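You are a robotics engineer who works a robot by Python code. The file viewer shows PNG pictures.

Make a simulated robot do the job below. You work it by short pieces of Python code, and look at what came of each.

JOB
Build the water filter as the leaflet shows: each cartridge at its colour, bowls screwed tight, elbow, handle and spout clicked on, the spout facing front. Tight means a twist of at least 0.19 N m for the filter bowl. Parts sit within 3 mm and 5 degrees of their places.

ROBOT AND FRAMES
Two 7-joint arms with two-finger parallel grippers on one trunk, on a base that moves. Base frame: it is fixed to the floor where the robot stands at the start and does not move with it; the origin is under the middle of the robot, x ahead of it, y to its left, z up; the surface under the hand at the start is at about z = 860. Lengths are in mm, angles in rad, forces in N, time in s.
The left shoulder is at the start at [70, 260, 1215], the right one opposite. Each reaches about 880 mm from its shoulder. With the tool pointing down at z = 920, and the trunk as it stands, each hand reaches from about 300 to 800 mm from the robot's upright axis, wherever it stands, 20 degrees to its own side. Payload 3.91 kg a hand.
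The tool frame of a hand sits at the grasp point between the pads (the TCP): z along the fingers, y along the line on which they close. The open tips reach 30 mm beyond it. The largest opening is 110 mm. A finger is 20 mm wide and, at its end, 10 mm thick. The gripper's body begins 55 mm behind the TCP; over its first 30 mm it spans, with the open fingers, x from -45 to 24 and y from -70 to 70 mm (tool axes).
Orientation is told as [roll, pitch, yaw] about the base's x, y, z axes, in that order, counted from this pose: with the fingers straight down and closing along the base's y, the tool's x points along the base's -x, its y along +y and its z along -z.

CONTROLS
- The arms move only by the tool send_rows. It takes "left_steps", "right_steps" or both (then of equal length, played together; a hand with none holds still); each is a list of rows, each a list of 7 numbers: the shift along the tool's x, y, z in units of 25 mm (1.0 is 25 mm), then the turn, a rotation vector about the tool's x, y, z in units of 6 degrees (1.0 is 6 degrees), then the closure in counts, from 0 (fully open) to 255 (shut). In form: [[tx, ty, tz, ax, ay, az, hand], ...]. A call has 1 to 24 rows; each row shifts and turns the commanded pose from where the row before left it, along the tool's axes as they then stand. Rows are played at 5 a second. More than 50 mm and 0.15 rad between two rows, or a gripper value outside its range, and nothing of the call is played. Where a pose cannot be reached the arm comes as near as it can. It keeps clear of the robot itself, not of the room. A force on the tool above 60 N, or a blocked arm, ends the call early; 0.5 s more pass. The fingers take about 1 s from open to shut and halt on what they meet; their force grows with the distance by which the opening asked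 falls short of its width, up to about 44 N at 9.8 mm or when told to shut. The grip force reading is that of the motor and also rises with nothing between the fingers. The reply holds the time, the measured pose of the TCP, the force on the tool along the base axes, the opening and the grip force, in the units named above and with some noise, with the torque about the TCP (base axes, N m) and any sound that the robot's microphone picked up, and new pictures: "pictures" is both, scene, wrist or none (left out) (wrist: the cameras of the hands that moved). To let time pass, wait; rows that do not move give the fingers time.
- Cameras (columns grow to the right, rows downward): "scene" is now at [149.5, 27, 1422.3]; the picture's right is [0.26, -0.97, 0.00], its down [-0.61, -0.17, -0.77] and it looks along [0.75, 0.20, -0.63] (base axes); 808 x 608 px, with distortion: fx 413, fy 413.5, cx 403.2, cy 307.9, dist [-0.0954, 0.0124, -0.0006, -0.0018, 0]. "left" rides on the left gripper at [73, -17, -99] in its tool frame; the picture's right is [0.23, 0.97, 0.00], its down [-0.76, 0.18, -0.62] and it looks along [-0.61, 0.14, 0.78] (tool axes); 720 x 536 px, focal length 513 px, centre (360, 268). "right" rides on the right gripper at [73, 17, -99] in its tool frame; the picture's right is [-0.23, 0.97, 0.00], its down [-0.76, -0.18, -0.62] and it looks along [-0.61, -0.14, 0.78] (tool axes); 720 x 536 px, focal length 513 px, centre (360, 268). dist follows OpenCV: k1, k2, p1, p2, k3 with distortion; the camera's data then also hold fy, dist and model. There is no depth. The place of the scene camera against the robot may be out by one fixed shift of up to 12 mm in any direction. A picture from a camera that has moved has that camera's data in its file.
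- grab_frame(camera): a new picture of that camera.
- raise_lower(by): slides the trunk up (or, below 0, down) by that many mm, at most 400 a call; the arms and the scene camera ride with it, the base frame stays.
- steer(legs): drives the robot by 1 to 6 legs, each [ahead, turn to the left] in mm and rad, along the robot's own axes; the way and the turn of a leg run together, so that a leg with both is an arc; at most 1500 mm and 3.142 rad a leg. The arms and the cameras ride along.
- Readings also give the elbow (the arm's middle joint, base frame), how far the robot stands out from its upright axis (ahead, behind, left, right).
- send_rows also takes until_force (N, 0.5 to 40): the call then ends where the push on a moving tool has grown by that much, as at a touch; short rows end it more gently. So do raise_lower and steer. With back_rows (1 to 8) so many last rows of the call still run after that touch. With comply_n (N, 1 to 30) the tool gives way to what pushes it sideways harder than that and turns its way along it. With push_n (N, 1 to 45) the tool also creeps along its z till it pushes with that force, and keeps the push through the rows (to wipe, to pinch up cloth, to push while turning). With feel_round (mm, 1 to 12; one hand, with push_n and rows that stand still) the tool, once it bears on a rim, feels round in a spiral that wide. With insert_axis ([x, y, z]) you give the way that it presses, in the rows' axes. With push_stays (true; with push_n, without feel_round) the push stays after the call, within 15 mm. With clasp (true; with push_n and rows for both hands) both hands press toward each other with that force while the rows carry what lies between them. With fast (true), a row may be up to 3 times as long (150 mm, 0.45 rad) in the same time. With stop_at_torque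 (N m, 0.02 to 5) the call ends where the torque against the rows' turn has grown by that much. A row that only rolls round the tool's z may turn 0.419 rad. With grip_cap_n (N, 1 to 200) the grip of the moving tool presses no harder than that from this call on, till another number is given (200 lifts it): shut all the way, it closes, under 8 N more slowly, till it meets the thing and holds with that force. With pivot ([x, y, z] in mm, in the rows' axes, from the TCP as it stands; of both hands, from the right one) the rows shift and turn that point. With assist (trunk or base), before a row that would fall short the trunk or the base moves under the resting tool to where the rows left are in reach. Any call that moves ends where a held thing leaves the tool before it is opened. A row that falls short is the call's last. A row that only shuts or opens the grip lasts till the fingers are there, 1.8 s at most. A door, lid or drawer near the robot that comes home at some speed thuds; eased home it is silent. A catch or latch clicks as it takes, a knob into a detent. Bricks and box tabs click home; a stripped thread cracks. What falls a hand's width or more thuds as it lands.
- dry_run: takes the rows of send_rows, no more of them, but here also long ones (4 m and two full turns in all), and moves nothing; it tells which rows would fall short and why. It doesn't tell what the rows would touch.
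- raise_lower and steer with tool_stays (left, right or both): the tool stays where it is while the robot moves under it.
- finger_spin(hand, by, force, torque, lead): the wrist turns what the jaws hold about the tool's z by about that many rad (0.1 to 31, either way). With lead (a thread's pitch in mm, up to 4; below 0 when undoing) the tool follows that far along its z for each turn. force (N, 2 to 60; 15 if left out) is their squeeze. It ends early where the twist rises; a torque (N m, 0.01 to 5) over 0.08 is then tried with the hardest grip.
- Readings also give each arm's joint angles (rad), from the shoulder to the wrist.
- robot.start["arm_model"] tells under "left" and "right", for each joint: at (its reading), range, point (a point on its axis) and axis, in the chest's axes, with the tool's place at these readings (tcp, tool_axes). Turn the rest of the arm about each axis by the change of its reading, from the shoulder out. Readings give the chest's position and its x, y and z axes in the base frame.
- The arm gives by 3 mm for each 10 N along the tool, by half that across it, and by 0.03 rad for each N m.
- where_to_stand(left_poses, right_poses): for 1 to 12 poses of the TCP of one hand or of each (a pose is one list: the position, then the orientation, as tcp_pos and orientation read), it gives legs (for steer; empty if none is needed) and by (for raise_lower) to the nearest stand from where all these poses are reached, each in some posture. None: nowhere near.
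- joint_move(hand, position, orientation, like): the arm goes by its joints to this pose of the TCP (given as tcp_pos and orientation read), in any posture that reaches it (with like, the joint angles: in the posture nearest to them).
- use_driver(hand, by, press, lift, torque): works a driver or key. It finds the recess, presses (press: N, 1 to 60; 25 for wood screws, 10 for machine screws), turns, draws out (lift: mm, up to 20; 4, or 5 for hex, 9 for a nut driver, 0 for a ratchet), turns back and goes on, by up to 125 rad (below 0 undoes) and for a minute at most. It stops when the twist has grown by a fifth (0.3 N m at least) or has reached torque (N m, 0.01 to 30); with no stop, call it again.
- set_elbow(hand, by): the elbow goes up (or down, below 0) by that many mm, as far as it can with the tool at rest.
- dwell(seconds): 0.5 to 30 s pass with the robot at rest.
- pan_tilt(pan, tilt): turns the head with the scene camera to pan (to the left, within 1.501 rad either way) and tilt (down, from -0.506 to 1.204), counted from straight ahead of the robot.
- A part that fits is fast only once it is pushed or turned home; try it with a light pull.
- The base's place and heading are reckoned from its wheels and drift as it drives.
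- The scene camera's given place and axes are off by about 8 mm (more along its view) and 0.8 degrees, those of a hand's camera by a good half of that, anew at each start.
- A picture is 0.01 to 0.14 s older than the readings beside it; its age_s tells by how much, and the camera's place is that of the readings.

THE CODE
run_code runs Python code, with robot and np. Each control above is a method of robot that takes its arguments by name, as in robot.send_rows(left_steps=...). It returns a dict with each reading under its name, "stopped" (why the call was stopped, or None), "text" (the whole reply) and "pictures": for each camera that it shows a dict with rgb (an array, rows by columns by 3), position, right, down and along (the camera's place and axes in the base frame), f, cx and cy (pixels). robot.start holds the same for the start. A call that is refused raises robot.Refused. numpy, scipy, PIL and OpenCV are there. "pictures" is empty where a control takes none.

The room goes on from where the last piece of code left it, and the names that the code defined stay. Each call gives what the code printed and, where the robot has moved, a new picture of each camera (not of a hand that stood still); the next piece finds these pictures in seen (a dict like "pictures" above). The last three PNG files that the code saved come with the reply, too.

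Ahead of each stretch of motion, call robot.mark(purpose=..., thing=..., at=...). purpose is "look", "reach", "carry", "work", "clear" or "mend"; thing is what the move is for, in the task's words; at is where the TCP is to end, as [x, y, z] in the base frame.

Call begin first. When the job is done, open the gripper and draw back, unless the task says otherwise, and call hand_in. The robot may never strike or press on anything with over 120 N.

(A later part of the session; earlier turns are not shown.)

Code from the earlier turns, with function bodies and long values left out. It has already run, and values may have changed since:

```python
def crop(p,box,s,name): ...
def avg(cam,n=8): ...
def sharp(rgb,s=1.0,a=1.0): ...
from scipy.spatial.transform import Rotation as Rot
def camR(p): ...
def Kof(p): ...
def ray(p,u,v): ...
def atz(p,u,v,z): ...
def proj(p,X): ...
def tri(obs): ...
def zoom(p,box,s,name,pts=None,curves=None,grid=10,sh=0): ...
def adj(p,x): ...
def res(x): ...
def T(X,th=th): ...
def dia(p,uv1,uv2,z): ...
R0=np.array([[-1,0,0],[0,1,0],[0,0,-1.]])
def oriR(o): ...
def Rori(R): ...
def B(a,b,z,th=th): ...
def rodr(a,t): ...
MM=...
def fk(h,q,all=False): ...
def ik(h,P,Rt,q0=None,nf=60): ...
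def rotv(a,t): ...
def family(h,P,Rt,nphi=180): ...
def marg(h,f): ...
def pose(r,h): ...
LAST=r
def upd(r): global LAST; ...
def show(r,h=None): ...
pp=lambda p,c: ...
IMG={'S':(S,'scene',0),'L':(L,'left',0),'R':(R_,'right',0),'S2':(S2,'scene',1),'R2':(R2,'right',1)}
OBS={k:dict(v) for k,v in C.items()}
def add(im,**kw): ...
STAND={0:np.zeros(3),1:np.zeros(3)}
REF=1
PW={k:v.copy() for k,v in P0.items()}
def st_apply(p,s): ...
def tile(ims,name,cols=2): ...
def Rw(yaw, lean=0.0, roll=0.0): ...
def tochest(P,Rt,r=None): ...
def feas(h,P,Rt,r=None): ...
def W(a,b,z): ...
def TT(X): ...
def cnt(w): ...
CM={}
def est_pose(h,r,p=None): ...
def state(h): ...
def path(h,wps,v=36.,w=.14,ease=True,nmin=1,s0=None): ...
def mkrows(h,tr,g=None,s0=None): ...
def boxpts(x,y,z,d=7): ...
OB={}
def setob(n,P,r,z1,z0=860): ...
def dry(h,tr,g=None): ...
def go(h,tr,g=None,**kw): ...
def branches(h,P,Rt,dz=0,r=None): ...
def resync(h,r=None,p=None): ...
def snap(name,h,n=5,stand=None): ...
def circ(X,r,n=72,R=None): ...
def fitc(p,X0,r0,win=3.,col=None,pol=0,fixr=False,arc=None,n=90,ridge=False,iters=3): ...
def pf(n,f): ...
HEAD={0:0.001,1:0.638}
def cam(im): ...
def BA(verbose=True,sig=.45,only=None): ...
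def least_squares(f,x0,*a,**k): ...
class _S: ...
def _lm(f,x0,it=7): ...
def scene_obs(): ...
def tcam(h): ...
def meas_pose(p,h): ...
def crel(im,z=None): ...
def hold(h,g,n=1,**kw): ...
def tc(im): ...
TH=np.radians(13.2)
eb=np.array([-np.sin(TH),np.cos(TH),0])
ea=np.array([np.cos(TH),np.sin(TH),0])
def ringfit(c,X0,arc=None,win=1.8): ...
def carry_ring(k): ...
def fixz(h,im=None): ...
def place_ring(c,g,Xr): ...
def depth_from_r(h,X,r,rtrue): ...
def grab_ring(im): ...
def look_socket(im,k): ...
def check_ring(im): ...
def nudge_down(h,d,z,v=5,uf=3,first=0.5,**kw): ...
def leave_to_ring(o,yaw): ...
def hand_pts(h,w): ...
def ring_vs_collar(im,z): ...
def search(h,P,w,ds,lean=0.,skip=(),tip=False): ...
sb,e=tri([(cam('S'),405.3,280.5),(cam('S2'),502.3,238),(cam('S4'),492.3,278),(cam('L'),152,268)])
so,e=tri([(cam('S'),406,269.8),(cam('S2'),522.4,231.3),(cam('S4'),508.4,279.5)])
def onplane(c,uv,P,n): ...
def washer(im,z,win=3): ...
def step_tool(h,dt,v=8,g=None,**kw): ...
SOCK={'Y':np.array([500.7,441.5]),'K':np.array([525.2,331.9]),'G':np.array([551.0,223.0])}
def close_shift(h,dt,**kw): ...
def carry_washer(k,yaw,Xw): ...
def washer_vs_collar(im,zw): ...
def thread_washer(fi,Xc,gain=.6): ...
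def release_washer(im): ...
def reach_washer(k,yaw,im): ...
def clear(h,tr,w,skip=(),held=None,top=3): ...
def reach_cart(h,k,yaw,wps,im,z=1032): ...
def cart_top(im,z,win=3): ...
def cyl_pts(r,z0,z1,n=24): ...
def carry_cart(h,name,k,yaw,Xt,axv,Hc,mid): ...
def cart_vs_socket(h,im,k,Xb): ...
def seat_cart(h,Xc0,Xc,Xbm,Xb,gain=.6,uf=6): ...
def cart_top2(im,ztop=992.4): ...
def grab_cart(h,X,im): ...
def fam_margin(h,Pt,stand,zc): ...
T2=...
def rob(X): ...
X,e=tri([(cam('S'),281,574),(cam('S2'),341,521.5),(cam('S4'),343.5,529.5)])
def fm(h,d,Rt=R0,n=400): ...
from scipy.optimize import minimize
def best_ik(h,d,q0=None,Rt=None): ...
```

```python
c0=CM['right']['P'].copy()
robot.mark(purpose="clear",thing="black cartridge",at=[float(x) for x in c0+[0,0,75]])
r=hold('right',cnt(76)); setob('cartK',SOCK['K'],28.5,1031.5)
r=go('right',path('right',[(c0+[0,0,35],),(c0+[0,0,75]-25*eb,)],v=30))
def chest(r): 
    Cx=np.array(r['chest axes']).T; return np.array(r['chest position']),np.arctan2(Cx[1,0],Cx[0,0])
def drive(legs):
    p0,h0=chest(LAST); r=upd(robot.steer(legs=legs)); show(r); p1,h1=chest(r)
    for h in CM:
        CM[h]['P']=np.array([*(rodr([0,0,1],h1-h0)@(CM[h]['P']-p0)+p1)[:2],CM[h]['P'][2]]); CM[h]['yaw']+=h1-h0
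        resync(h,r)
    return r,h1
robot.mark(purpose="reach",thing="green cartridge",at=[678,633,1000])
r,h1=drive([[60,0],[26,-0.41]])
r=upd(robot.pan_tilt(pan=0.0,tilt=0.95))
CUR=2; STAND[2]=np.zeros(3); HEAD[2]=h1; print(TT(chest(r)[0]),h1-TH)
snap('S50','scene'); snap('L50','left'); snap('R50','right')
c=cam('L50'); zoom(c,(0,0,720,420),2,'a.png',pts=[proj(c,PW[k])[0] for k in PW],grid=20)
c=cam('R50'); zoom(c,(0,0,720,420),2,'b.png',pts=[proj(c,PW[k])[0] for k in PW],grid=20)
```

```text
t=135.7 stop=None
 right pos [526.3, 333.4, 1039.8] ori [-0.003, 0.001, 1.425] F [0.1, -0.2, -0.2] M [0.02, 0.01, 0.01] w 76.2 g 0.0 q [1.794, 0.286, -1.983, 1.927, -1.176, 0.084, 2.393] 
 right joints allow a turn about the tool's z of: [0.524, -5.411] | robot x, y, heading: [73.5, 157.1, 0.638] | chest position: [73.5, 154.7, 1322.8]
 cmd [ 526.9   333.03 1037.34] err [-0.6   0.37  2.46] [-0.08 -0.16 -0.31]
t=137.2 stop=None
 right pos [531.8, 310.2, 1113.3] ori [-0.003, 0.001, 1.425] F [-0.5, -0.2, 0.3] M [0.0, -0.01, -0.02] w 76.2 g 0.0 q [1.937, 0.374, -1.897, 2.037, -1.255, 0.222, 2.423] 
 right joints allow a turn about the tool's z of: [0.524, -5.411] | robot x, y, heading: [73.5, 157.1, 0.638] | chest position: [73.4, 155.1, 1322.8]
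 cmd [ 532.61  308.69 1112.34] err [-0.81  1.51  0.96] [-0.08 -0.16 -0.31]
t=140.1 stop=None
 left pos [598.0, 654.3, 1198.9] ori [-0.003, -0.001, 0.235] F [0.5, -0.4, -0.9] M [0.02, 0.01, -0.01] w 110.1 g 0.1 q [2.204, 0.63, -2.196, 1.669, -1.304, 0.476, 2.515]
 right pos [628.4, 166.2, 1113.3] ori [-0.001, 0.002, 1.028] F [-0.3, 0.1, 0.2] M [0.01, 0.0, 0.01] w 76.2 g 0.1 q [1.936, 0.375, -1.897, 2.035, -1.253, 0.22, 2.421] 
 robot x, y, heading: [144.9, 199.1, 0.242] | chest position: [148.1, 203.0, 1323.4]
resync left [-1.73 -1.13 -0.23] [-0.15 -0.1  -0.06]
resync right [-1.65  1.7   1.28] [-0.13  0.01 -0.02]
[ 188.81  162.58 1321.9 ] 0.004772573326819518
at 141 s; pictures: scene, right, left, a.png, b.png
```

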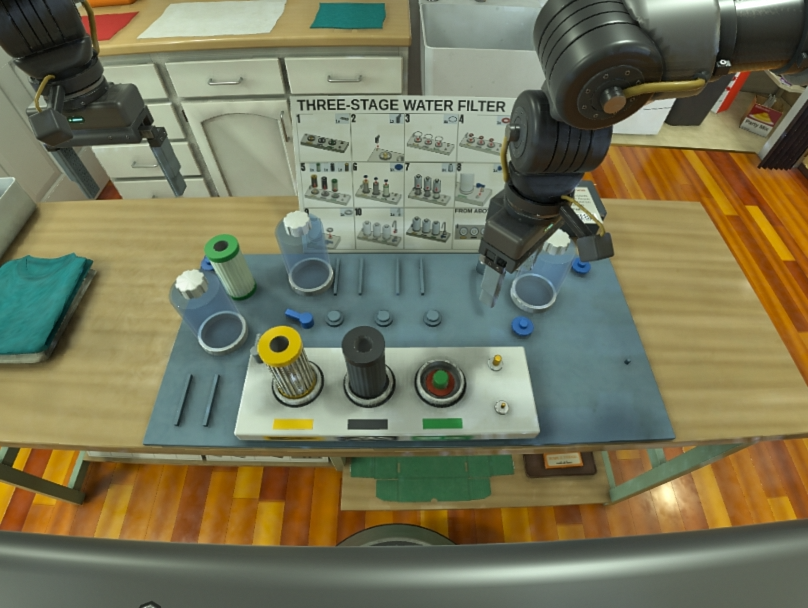

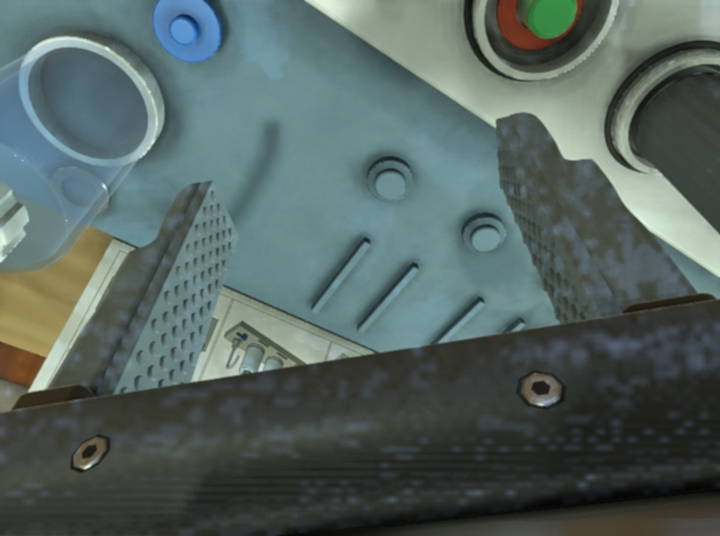

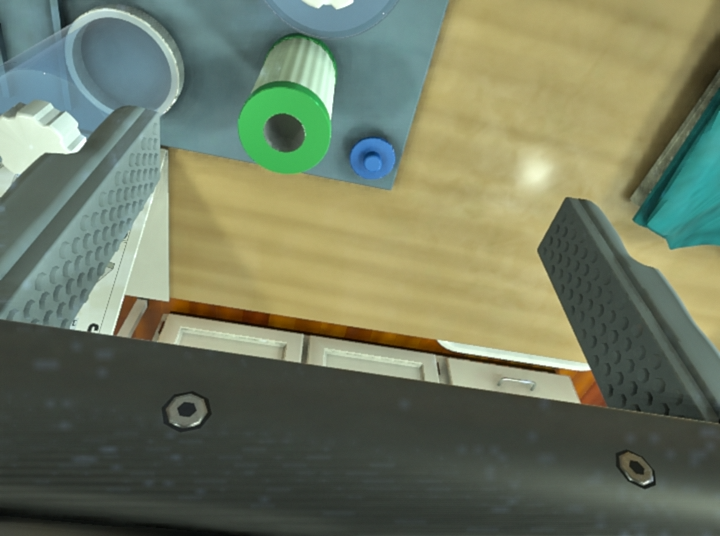

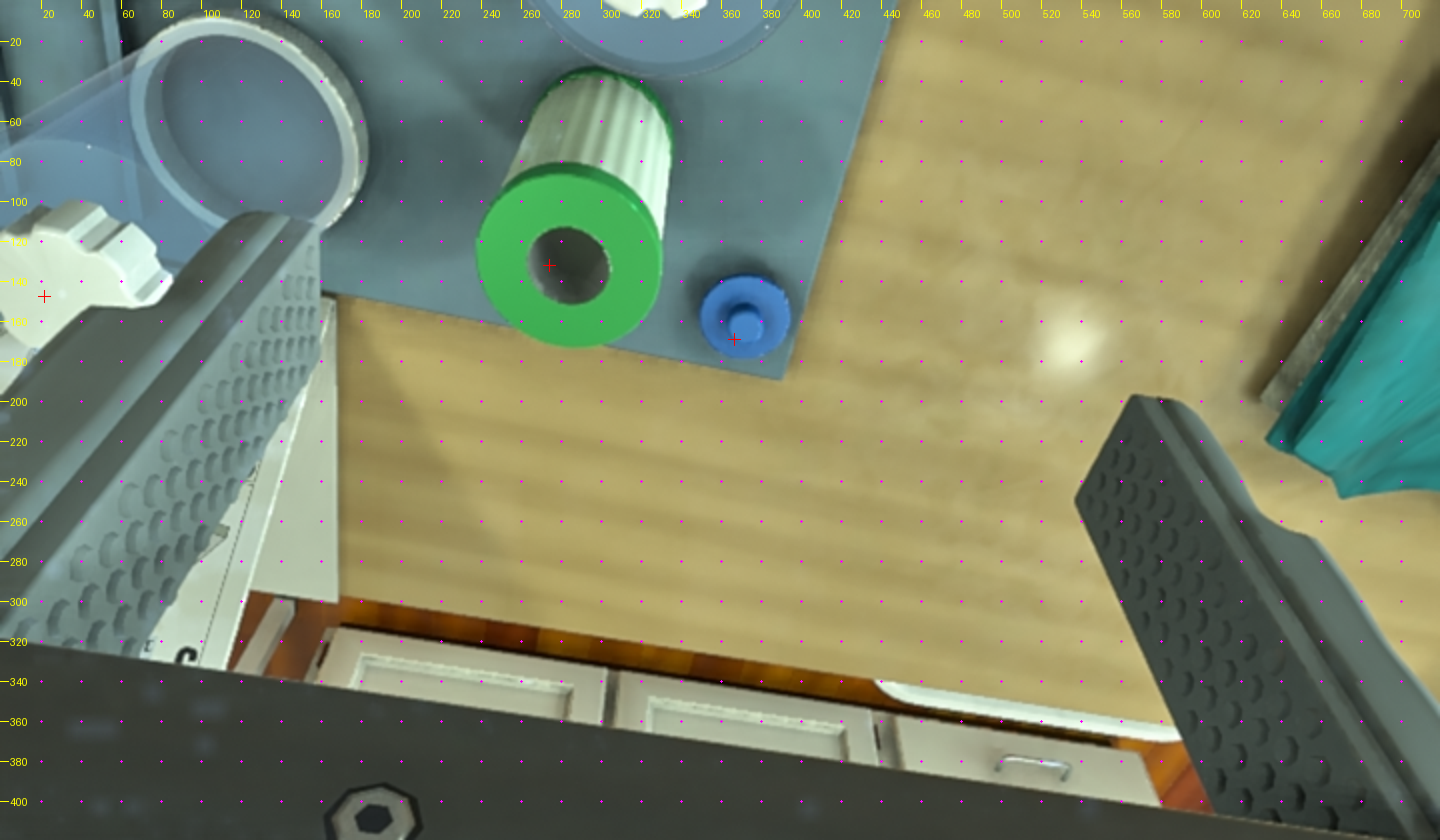

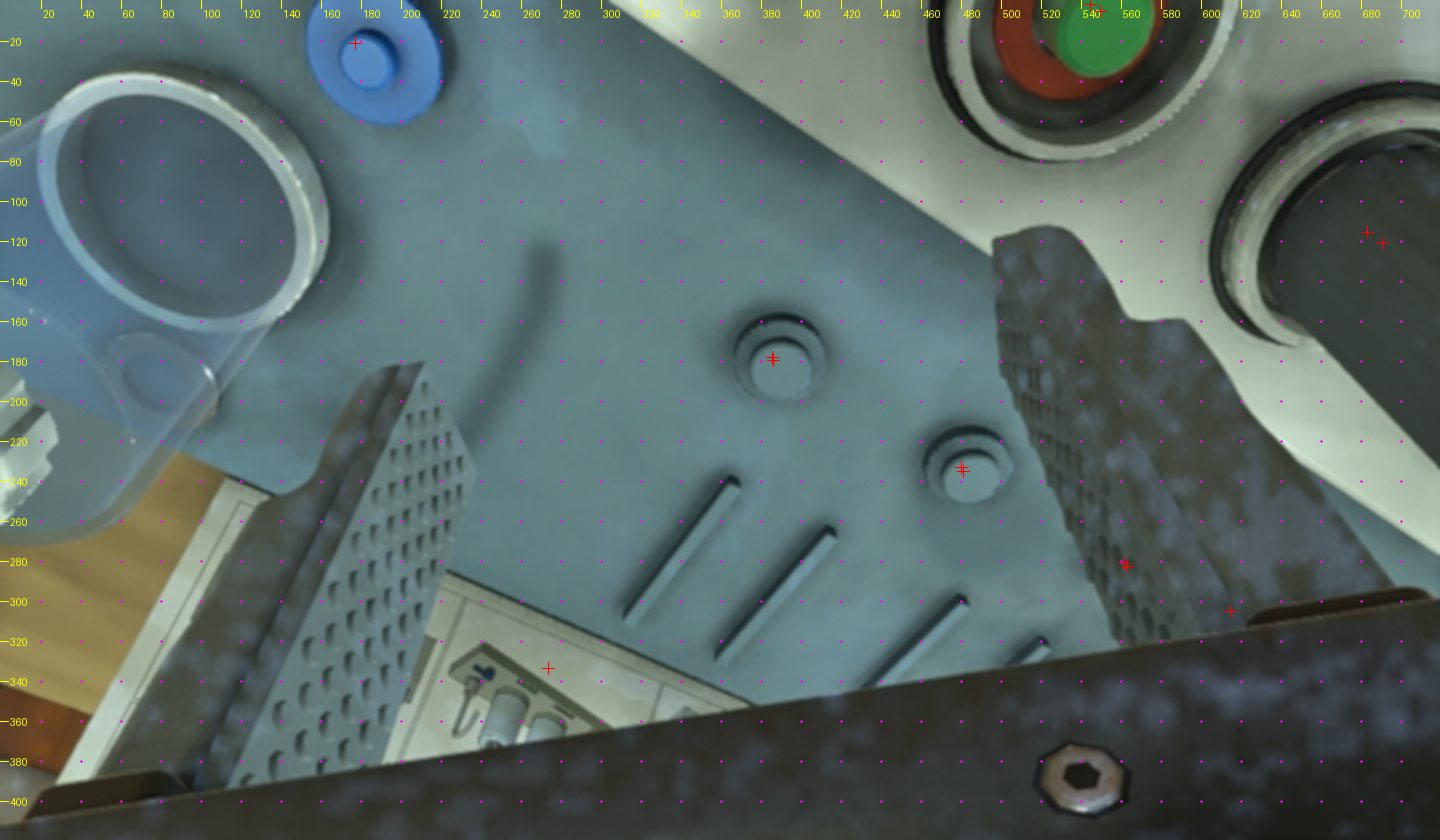

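```python
add('R50',w3=(390,183.6),w2=(485.3,237.7),capA=(181.3,29.8))
f=fitc('L50',atz(cam('L50'),283.5,132,992.4),12.8,win=2); add('L50',cg=(*f['uv'],.4),capC=(372.6,163))
f=fitc('R50',atz(cam('R50'),546,11,919.5),32.25,win=3,pol=1,fixr=True); pf('cG',f); add('R50',cG=(*f['uv'],.7))
c=cam('S50'); f=fitc(c,atz(c,440,380,919.5),32.25,win=4,pol=1); pf('cG',f); add('S50',cG=(*f['uv'],.5))
zoom(c,(160,195,410,450),5.3,'a.png',pts=[proj(c,PW[k])[0] for k in PW],sh=.6);zoom(c,(410,215,690,450),5,'b.png',pts=[proj(c,PW[k])[0] for k in PW],sh=.6)
```

```text
cG [552.4  226.33 919.5 ] T [589.48  94.21] r 32.25 uv [547.24   9.  ] inl 47/90
cG [551.85 226.84 919.5 ] T [589.06  94.83] r 32.11 uv [440.24 379.02] inl 90/90
at 141 s; pictures: a.png, b.png
```

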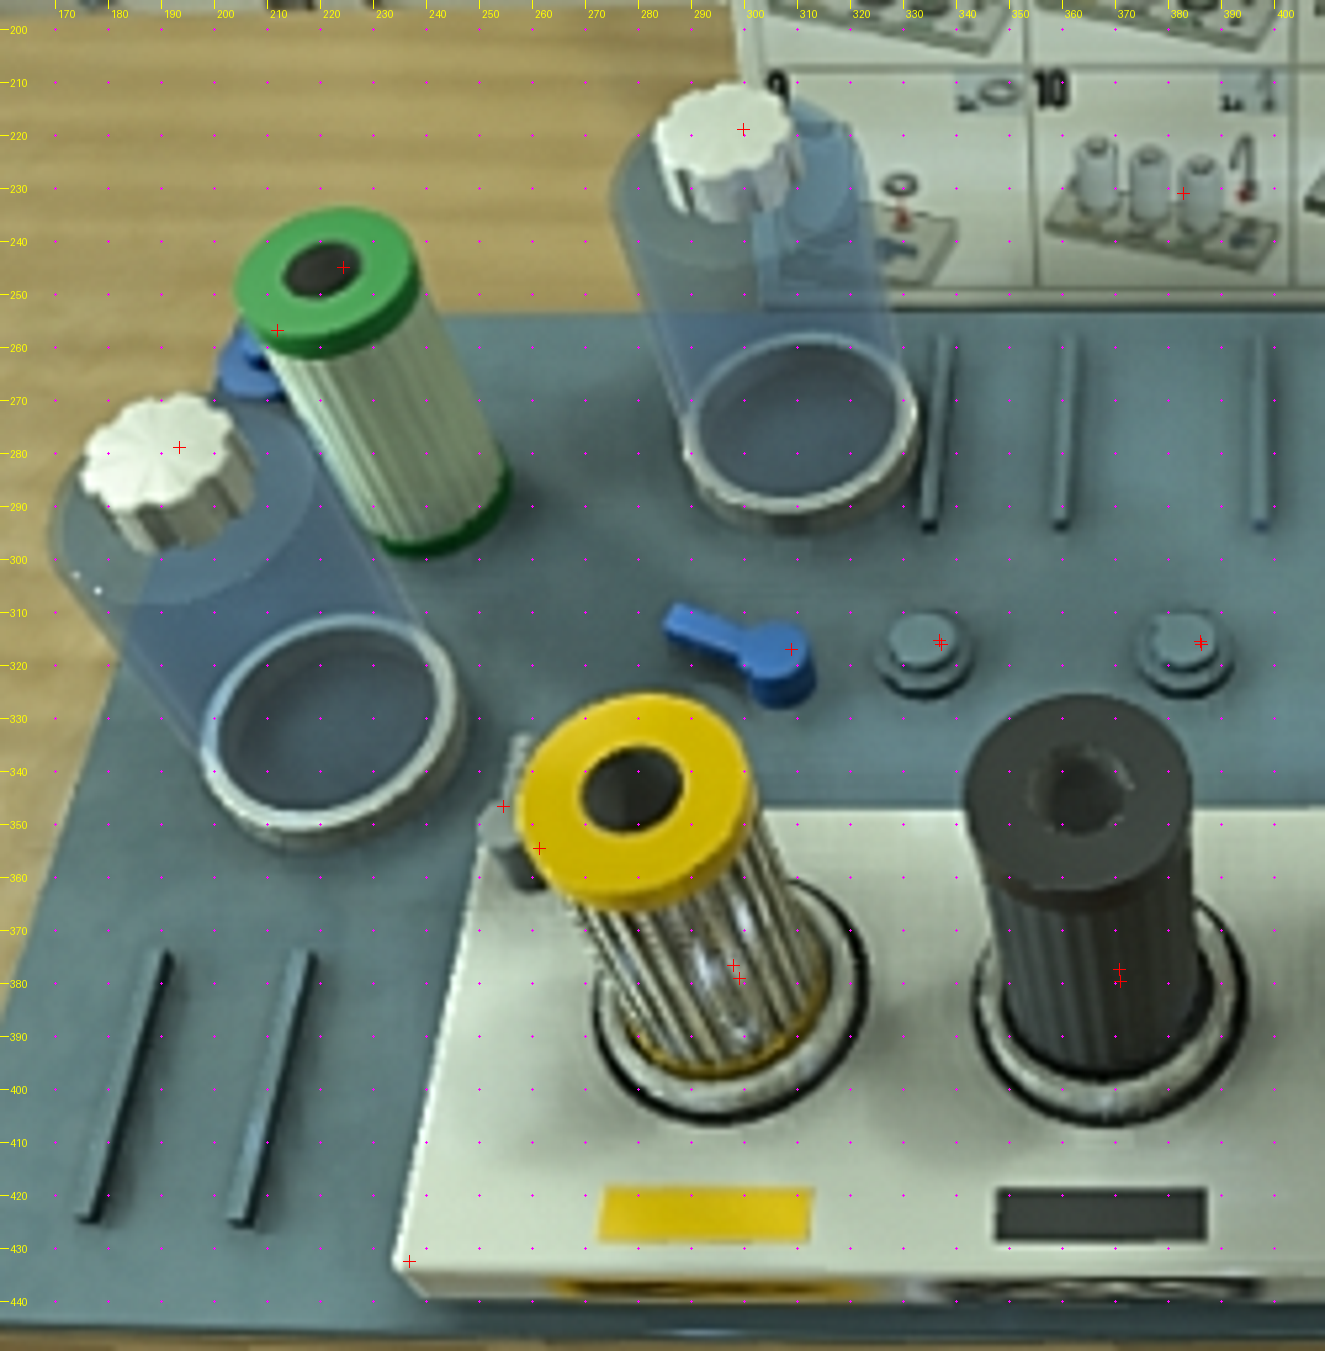

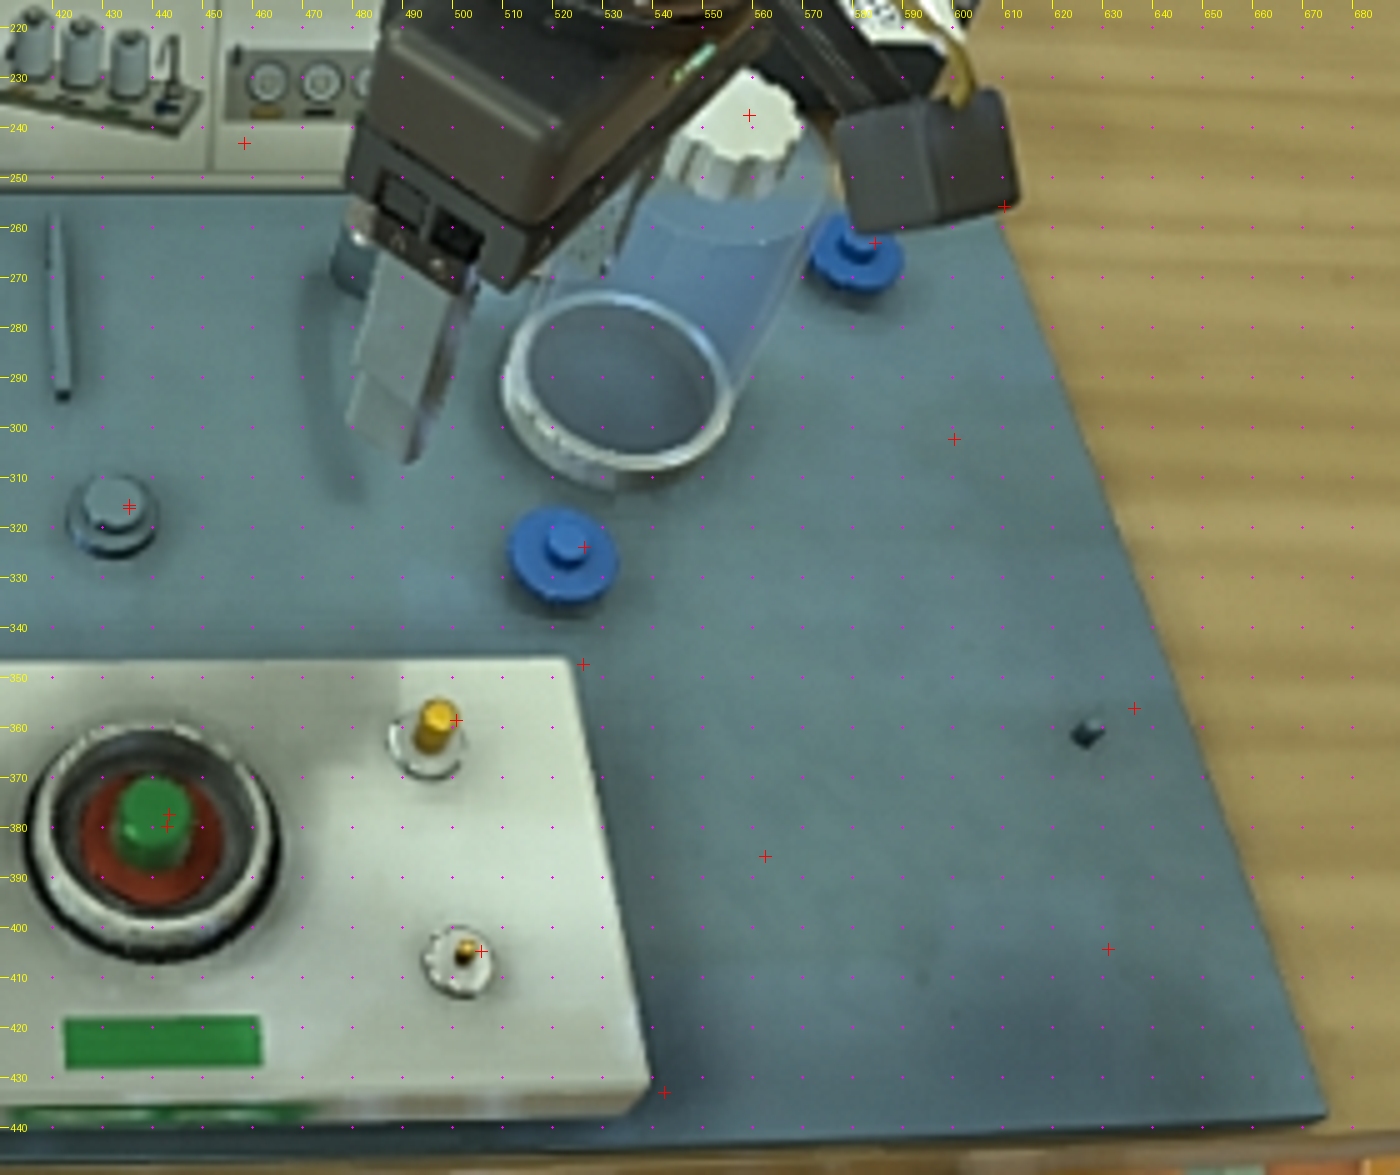

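```python
add('S50',w1=(333.5,315.4),w2=(383,315.1),w3=(432.7,315),cg=(220.4,245.3),handle=(305.6,316.8),capA=(523,322.6),sstub=(497.5,357.5),hstub=(503,403.8),bowlM=(296.3,219.3),bowlL=(189.8,279.6),bowlR=(556.5,237.3),mBR=(523.3,346.3),mFR=(539.7,431.5),mFL=(233.7,433),pG=(440.6,376.5))
add('S4',capC=(236.5,268.5,2.)); 
# bowls' rim: inner edge of the top face of the foot ring
for k,ims in (('L',['S','S2','S4','S21','S50','R2']),('M',['S','S2','S4','S21','S50','L','R2']),('R',['S','S2','S4','S21','S50','R50'])):
    for im in ims:
        X0=np.array([*PW['bowl'+k][:2],884.])
        if IMG[im][2]==2: X0+=[0,5,0]
        f=fitc(im,X0,40,win=5,ridge=1.5,fixr=False) if False else fitc(im,X0,37.5,win=3.5,pol=1)
        print(k,im,f['X'],'%.2f'%f['r'],f['inl'])
        if f['inl']>50: OBS.setdefault('rim'+k,{})[im]=(*f['uv'],.7)
old={k:v.copy() for k,v in PW.items()}
BA(only=['cg','capC','capA','capB','cG','cK','cY','bowlL','bowlM','bowlR','rimL','rimM','rimR','sstub','hstub','handle'])
```

```text
L S [575.09 620.73 884.  ] 36.84 90
L S2 [575.08 620.71 884.  ] 37.12 90
L S4 [575.01 620.21 884.  ] 37.04 90
L S21 [575.2  620.02 884.  ] 37.01 90
L S50 [572.03 625.05 884.  ] 37.05 90
L R2 [573.96 619.52 884.  ] 37.05 64
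M S [734.24 508.59 884.  ] 36.82 90
M S2 [734.49 508.6  884.  ] 37.11 90
M S4 [734.02 508.13 884.  ] 36.87 90
M S21 [734.13 507.87 884.  ] 36.92 90
M S50 [732.02 513.92 884.  ] 37.04 90
M L [734.02 507.64 884.  ] 37.09 90
M R2 [733.65 507.53 884.  ] 37.08 90
R S [792.51  76.8  884.  ] 36.90 90
R S2 [792.69  76.61 884.  ] 37.01 90
R S4 [792.22  76.73 884.  ] 36.86 90
R S21 [792.42  76.42 884.  ] 36.84 90
R S50 [793.38  82.86 884.  ] 36.98 90
R R50 [794.32  82.34 884.  ] 37.13 90
cost 51.07666787008988 291 SSH [-2.49 -1.03 -2.38] FG [ 0.88 29.55  9.78] [0.24 1.24 0.11]
scene [ 2.63  3.83 -8.63] [-0.73  0.77 -0.01] +- [2.33 2.86 3.21] [0.16 0.11 0.09]
left [-1.79  0.25  3.88] [-0.25  0.01  0.26] +- [0.47 0.86 1.16] [0.17 0.15 0.1 ]
right [0.86 2.29 4.07] [-0.04  0.09 -0.09] +- [0.31 0.81 1.18] [0.12 0.1  0.08]
stand 0 [4.45 1.64] -0.9883166929282693
stand 2 [-2.47  0.36] -0.43992295317140034
     cg [678.64 633.34 991.61] T [805.33 461.64] sd [1.  1.2 1.8] e 0.2
 handle [631.36 478.06 890.08] T [723.85 321.26] sd [0.6 0.8 1.8] e 0.5
   capA [706.44  93.94 891.35] T [709.23 -69.86] sd [0.7 0.5 1.7] e 0.9
   capB [884.47 -17.17 888.88] T [ 857.18 -218.69] sd [1.7 0.9 2.3] e 0.5
  sstub [604.01 138.97 928.77] T [619.79  -2.62] sd [0.7 0.6 1.7] e 0.3
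  bowlM [ 733.5   506.94 1027.53] T [829.88 326.05] sd [1.5 1.3 2.2] e 0.5
  hstub [531.42 122.32 920.59] T [545.31  -2.26] sd [1.4 0.7 2.5] e 0.2
  bowlL [ 573.99  617.37 1029.07] T [699.8  469.99] sd [1.9 2.2 2.5] e 0.2
  bowlR [ 791.3    77.57 1028.53] T [ 788.1  -105.17] sd [2.6 0.8 2.4] e 0.5
     cY [500.87 440.45 919.73] T [588.22 314.44] sd [0.7 0.6 1.6] e 0.2
     cK [526.   331.32 920.21] T [587.76 202.46] sd [0.5 0.7 1.7] e 0.1
     cG [551.65 222.58 920.09] T [587.91  90.73] sd [0.5 0.6 1.6] e 0.6
   capC [716.37 717.64 894.5 ] T [861.31 535.09] sd [4.5 3.  9.6] e 0.4
   rimL [573.97 618.77 885.68] T [700.1  471.35] sd [0.9 1.5 2.3] e 0.3
   rimM [733.33 507.24 885.18] T [829.78 326.38] sd [1.8 1.4 3. ] e 0.3
   rimR [791.6   77.05 885.36] T [ 788.28 -105.75] sd [2.3 0.8 3.2] e 0.2
at 141 s; pictures: none, as the robot has not moved
```

```python
def rebase(new):
    global REF,TH,sb,so,u_sp,ea,eb
    s=STAND[new].copy(); Rz=rodr([0,0,1],-s[2]); t=np.array([s[0],s[1],0])
    f=lambda X:Rz@(np.array([*X[:2],X[2] if len(X)>2 else 0])-t)
    for k in PW: PW[k]=f(PW[k])
    for k in SOCK: SOCK[k]=f(SOCK[k])[:2]
    for k,v in OB.items(): OB[k]=(*f(v[:2])[:2],*v[2:])
    for k in STAND: STAND[k]=np.array([*f(STAND[k][:2])[:2],STAND[k][2]-s[2]])
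    sb=f(sb); so=f(so); TH-=s[2]; REF=new
    eb=np.array([-np.sin(TH),np.cos(TH),0]); ea=np.array([np.cos(TH),np.sin(TH),0])
rebase(2); print(TH,STAND,SOCK)
BLUE=(-1,0,1)
cv={}
for im,k,uvk,uvd in (('R9','capA',(30,199),(42,184)),('R50','capA',(181.3,29.8),(186,24)),('R21','capB',(8,88),(30,68)),('L50','capC',(372.6,163),(372,158))):
    c=cam(im); zk=891.3
    fk_=fitc(c,atz(c,*uvk,zk),7.2,win=1.2); fd=fitc(c,[*fk_['X'][:2],883.5],22.3,win=2.5,col=BLUE,pol=-1)
    print(im,k,fk_['X'],'%.2f'%fk_['r'],fk_['inl'],fd['X'],'%.2f'%fd['r'],fd['inl'],c['position']); cv[im]=[fk_['E'],fd['E']]
tile([zoom(cam('R9'),(0,115,130,245),5,None,curves=cv['R9']),zoom(cam('R21'),(0,0,160,160),4,None,curves=cv['R21']),zoom(cam('R10'),(0,220,65,330),5,None),zoom(cam('L50'),(340,125,405,190),10,None,curves=cv['L50'])],'a.png')
```

```text
0.23806156525118927 {0: array([ 6.91,  1.33, -0.01]), 1: array([ 2.47, -0.34,  0.01]), 2: array([0., 0., 0.])} {'Y': array([499.77, 444.99]), 'K': array([525.11, 335.58]), 'G': array([551.75, 226.88])}
R9 capA [706.99  97.75 891.3 ] 7.55 60 [706.92  97.65 883.5 ] 20.01 61 [ 640.6   -40.88 1052.46]
R50 capA [708.25  99.78 891.3 ] 6.76 73 [707.9   99.89 883.5 ] 20.22 64 [ 579.01  115.76 1210.92]
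R21 capB [884.98 -11.83 891.3 ] 6.62 44 [884.96 -13.08 883.5 ] 20.06 45 [ 858.91  -98.99 1010.85]
L50 capC [714.75 723.79 891.3 ] 7.25 78 [714.49 723.25 883.5 ] 20.17 90 [ 533.46  619.72 1296.27]
at 141 s; pictures: a.png
```

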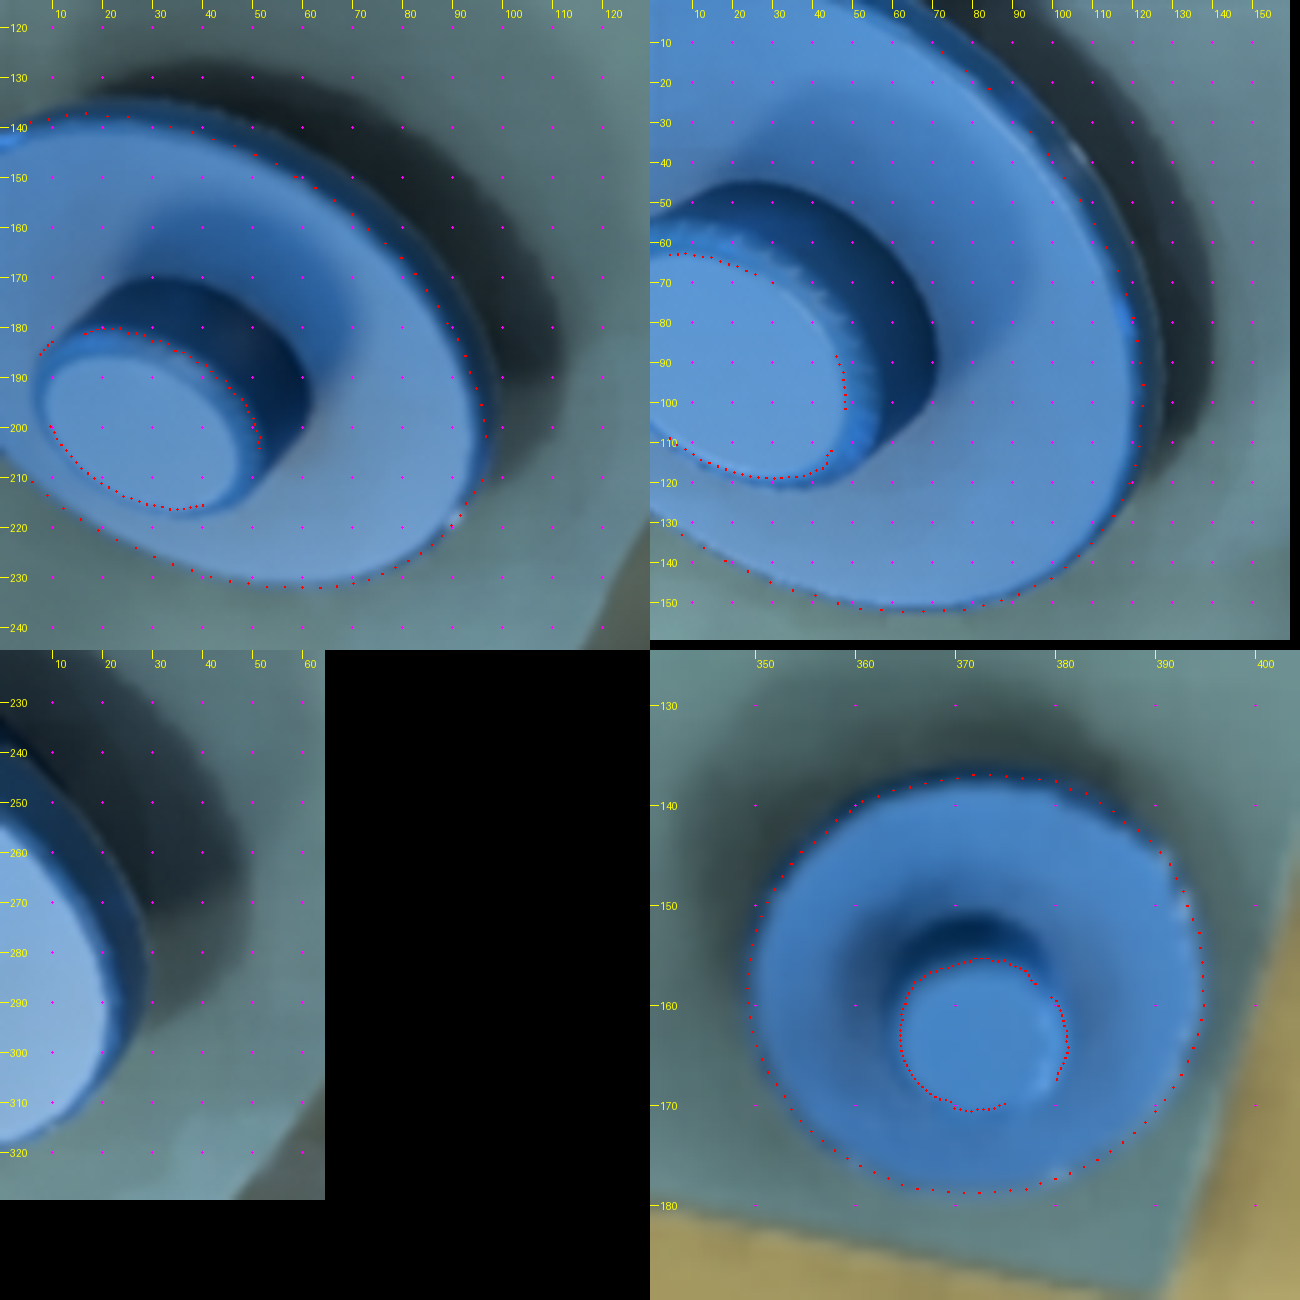

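```python
PW['capC']=np.array([714.5,723.2,890.7]); PW['capA']=np.array([707.5,99.,890.7]); PW['capB']=np.array([885.,-12.5,890.7])
for k in 'LMR': PW['bowl'+k][:2]=(PW['rim'+k][:2]*.6+PW['bowl'+k][:2]*.4); setob('bowl'+k,PW['bowl'+k],43,1012); setob('bowl'+k+'k',PW['bowl'+k],22,1030)
setob('cg',PW['cg'],28.5,993)
for k in('capA','capB','capC'): setob(k,PW[k],20,884); setob(k+'k',PW[k],8,891)
setob('box',W(985,-215,0),75,945)
print(list(OB))
print('cg'); search('left',[*PW['cg'][:2],1000],70,[0,-.4,-.8],skip=('cg',))
print('G'); search('left',[*SOCK['G'],1045],70,[0,-.3,-.6,-.9,-1.2])
print('capC'); search('left',[*PW['capC'][:2],914],34,[0,-.4,-.8,-1.2,-1.6],skip=('cg','capC','capCk'))
print('Y'); search('left',[*SOCK['Y'],1070],34,[-.3,-.6,-.9,-1.2],skip=('cartY',))
print('capA'); search('right',[*PW['capA'][:2],914],34,[0,.2,.4,.6,.8,1,1.2,1.4,1.6],skip=('capA','capAk'))
print('capB'); search('right',[*PW['capB'][:2],914],34,[0,.4,.8,1.2,1.6],skip=('capB','capBk'))
print('K'); search('right',[*SOCK['K'],1070],34,[.6,.9,1.2],skip=('cartK',))
```

```text
['cg', 'bowlL', 'bowlLk', 'bowlM', 'bowlMk', 'bowlR', 'bowlRk', 'pY', 'pYc', 'pK', 'pKc', 'pG', 'pGc', 'sstub', 'hstub', 'handle', 'capA', 'capB', 'elbow', 'barb', 'handle2', 'spout0', 'spout1', 'spout2', 'spout3', 'spout4', 'spout5', 'spout6', 'spout7', 'spouthub', 'cartY', 'cartK', 'capAk', 'capBk', 'capC', 'capCk', 'box']
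cg
  d 0.0 [('bowlM', 44), ('bowlLk', 52)] (np.float64(0.37), array([ 1.7,  0.5, -2.2,  1.3, -1.1,  0.3,  2.4]))
  d -0.4 [('bowlL', 48), ('bowlM', 49)] (np.float64(0.37), array([ 1.7,  0.5, -2.2,  1.3, -1.1,  0.3,  2. ]))
  d -0.8 [('bowlL', 30), ('bowlLk', 43)] (np.float64(0.37), array([ 1.7,  0.5, -2.2,  1.3, -1.1,  0.3,  1.6]))
G
  d 0.0 [('cartK', 35), ('pG', 89)] (np.float64(0.2), array([ 1.8, -0.2, -1.8,  1.7, -1.2,  0.1, -2.8]))
  d -0.3 [('cartK', 34), ('pG', 89)] (np.float64(0.08), array([ 2. , -0.3, -2.2,  1.8, -0.8,  0.3, -2.9]))
  d -0.6 [('cartK', 40), ('pG', 89)] (np.float64(0.12), array([ 1.7, -0.2, -1.8,  1.7, -1.3,  0.1,  2.9]))
  d -0.9 [('cartK', 52), ('pG', 89)] (np.float64(0.2), array([ 1.7, -0.2, -1.8,  1.7, -1.3,  0.1,  2.6]))
  d -1.2 [('cartK', 66), ('pG', 89)] (np.float64(0.2), array([ 1.7, -0.2, -1.8,  1.7, -1.3,  0.1,  2.3]))
capC
  d 0.0 [('bowlL', 20), ('bowlLk', 41)] (np.float64(0.49), array([ 1. ,  0.3,  0.1,  0.5, -1. , -1.5,  0.7]))
  d -0.4 [('bowlL', 42), ('bowlLk', 63)] (np.float64(0.49), array([ 1. ,  0.3,  0.1,  0.5, -1. , -1.5,  0.3]))
  d -0.8 [('bowlL', 65), ('bowlLk', 86)] (np.float64(0.49), array([ 1. ,  0.3,  0.1,  0.5, -1. , -1.5, -0.1]))
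  d -1.2 [('bowlL', 70), ('bowlLk', 91)] (np.float64(0.49), array([ 1. ,  0.3,  0.1,  0.5, -1. , -1.5, -0.5]))
  d -1.6 [('bowlL', 65), ('bowlLk', 86)] (np.float64(0.49), array([ 1. ,  0.3,  0.1,  0.5, -1. , -1.5, -0.9]))
Y
  d -0.3 [('cartK', 56), ('pY', 111)] None
  d -0.6 [('cartK', 57), ('pY', 111)] (np.float64(0.18), array([ 2. ,  0.3, -2.2,  2.3, -0.9,  0.1,  2.8]))
  d -0.9 [('cartK', 61), ('pY', 111)] (np.float64(0.25), array([ 2. ,  0.3, -2.2,  2.3, -1. ,  0.1,  2.5]))
  d -1.2 [('cartK', 67), ('pY', 111)] (np.float64(0.25), array([ 2. ,  0.3, -2.1,  2.3, -1. ,  0.1,  2.2]))
capA
  d 0.0 [('bowlR', -7), ('spout6', 4)] (np.float64(0.31), array([ 1.5,  0.5, -1.9,  1.6, -1.2, -0.1,  2.7]))
  d 0.2 [('bowlR', -6), ('bowlRk', 7)] (np.float64(0.43), array([ 1.6,  0.5, -2.1,  1.6, -1. , -0. ,  2.5]))
  d 0.4 [('bowlR', -10), ('bowlRk', 5)] (np.float64(0.42), array([ 1.6,  0.5, -2.1,  1.6, -1. , -0. ,  2.3]))
  d 0.6 [('bowlR', -18), ('bowlRk', 1)] (np.float64(0.42), array([ 1.6,  0.5, -2.1,  1.6, -1. , -0. ,  2.1]))
  d 0.8 [('bowlR', -22), ('bowlRk', -2)] (np.float64(0.42), array([ 1.5,  0.5, -2.1,  1.6, -1. , -0. ,  1.9]))
  d 1.0 [('bowlR', -18), ('bowlRk', 2)] (np.float64(0.42), array([ 1.5,  0.5, -2.1,  1.6, -1. , -0. ,  1.7]))
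  d 1.2 [('bowlR', -18), ('bowlRk', 3)] (np.float64(0.42), array([ 1.5,  0.5, -2.1,  1.6, -1.1, -0. ,  1.5]))
  d 1.4 [('bowlR', -20), ('bowlRk', 1)] (np.float64(0.42), array([ 1.6,  0.4, -2.1,  1.6, -1. , -0. ,  1.3]))
  d 1.6 [('bowlR', -21), ('bowlRk', -1)] (np.float64(0.42), array([ 1.6,  0.4, -2.1,  1.6, -1. , -0. ,  1.1]))
capB
  d 0.0 [('bowlR', 23), ('box', 32)] (np.float64(0.46), array([ 1. ,  0.1,  0.1,  0.6,  1. , -1.5, -1.1]))
  d 0.4 [('bowlR', 26), ('box', 31)] (np.float64(0.46), array([ 1. ,  0.1,  0.1,  0.6,  1. , -1.5, -1.5]))
  d 0.8 [('bowlR', 23), ('box', 24)] (np.float64(0.46), array([ 1. ,  0.1,  0.1,  0.6,  1. , -1.5, -1.9]))
  d 1.2 [('box', 20), ('bowlR', 27)] (np.float64(0.47), array([ 1. ,  0.1,  0.1,  0.6,  1. , -1.5, -2.3]))
  d 1.6 [('box', 21), ('bowlR', 37)] (np.float64(0.46), array([ 1. ,  0.3,  0.1,  0.6, -1. , -1.5, -0.9]))
K
  d 0.6 [('cartY', 57), ('pK', 111)] (np.float64(0.09), array([ 1.7, -0.1, -1.7,  1.8, -1.4,  0.1,  2.9]))
  d 0.9 [('cartY', 61), ('pK', 111)] (np.float64(0.26), array([ 1.9, -0.1, -1.9,  1.8, -1.2,  0.2,  2.7]))
  d 1.2 [('cartY', 68), ('pK', 111)] (np.float64(0.26), array([ 1.9, -0.1, -1.9,  1.8, -1.2,  0.2,  2.3]))
at 141 s; pictures: none, as the robot has not moved
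```

```python
def pad(tr,n): return np.vstack([tr]+[tr[-1:]]*(n-len(tr)))
def go2(trs,gs={},**kw):
    n=max(len(t) for t in trs.values()); R={};G={}
    for h in trs:
        g=gs.get(h)
        if g is not None and not np.isscalar(g): g=np.concatenate([g,[g[-1]]*(n-len(g))])
        trs[h]=pad(trs[h],n); R[h],G[h]=mkrows(h,trs[h],g)
    for ii in np.array_split(np.arange(n),int(np.ceil(n/24))):
        r=upd(robot.send_rows(**{h+'_steps':[R[h][i] for i in ii] for h in trs},**kw))
        for h in trs: e=trs[h][ii[-1]]; CM[h]=dict(P=e[:3].copy(),yaw=e[3],lean=e[4],g=G[h][ii[-1]])
        if r['stopped']: break
    show(r)
    for h in trs: print(h,'err',np.array(r[h+'_tcp_pos'])-CM[h]['P'],np.degrees(Rot.from_matrix(pose(r,h)[1]@Rw(CM[h]['yaw'],CM[h]['lean']).T).as_rotvec()))
    return r
def dry2(trs):
    n=max(len(t) for t in trs.values()); idx=np.unique(np.linspace(0,n-1,min(n,24)).round().astype(int))
    return robot.dry_run(**{h+'_steps':mkrows(h,pad(trs[h],n)[idx])[0] for h in trs})['text']
BI={'left':np.zeros(3),'right':np.zeros(3)}
Hl=np.array([*PW['cg'][:2],1032]); Hr=np.array([*PW['capB'][:2],935])
tl=path('left',[(Hl+[-12,0,50],TH-.5),(Hl,)],v=30)
tr=path('right',[(W(720,-150,1100),TH+.5),(W(830,-225,1040),TH+.4),(Hr+[0,0,30],),(Hr,)],v=34)
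print(len(tl),clear('left',tl,90),len(tr),clear('right',tr,60,top=4),dry2({'left':tl,'right':tr}))
```

```text
9 [('cg', (19, 8)), ('bowlL', (42, 6)), ('bowlM', (49, 8))] 15 [('capB', (23, 14)), ('bowlR', (26, 13)), ('capBk', (26, 14)), ('box', (35, 12))] every row is in reach
at 141 s; pictures: scene
```

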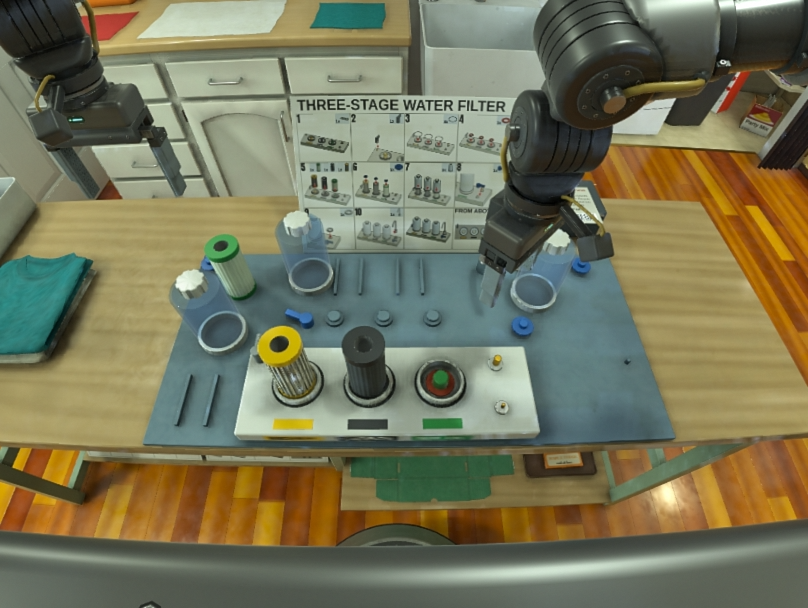

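```python
robot.mark(purpose="reach",thing="green cartridge",at=[float(Hl[0]),float(Hl[1]),1000])
r=go2({'left':tl,'right':tr},{'left':np.linspace(0,cnt(76),len(tl)),'right':np.linspace(cnt(76),cnt(34),len(tr))})
snap('L51','left'); snap('R51','right'); snap('S51','scene')
X,n=cart_top2('L51')
def cap_fit(im,ztop,win=3,name='a.png'):
    h=IMG[im][1]; t=tc(im)
    fd=fitc(t,[0,0,ztop+8],20,win=win,col=BLUE,pol=-1,arc=[(100,260)],n=180); fk_=fitc(t,[*fd['X'][:2],ztop+.5],7.6,win=1.2)
    print('cap disc',fd['X'],'%.2f'%fd['r'],fd['inl'],'knob',fk_['X'],'%.2f'%fk_['r'],fk_['inl'])
    zoom(t,(250,50,470,270),5,name,curves=[fd['E'],fk_['E']],grid=20); return fd,fk_
P,Rt=meas_pose(IMG['R51'][0],'right'); fd,fk_=cap_fit('R51',P[2]-890.7)
```

```text
t=144.8 stop=None
 left pos [675.5, 636.4, 1033.6] ori [0.001, 0.004, -0.263] F [0.3, 1.2, 0.0] M [-0.01, -0.01, -0.01] w 76.2 g 0.1 q [1.792, 0.454, -2.176, 1.312, -1.127, 0.318, 1.941]
 right pos [884.0, -12.4, 934.7] ori [0.001, 0.003, 0.64] F [0.3, -0.7, -0.4] M [0.04, 0.0, 0.01] w 34.3 g 0.0 q [1.496, 0.333, -2.234, 0.614, -1.072, 0.499, 1.602] 
 left joints allow a turn about the tool's z of: [5.061, -1.222] | right joints allow a turn about the tool's z of: [1.745, -4.887] | robot x, y, heading: [144.8, 199.1, 0.242] | chest position: [146.7, 201.4, 1321.7]
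left err [-0.73 -1.79  1.6 ] [ 0.11  0.21 -0.06]
right err [-1.   0.1 -0.3] [-0.06  0.17  0.11]
rim [ 0.65  2.18 40.83] 28.21 71 bore [ 0.75  2.19 40.83] 12.97 90 -> [ 0.27  2.4  41.3 ]
cap disc [-0.85  0.8  51.98] 19.82 70 knob [-1.33  0.56 44.48] 8.05 66
at 145 s; pictures: scene, right, left, b.png, a.png
```

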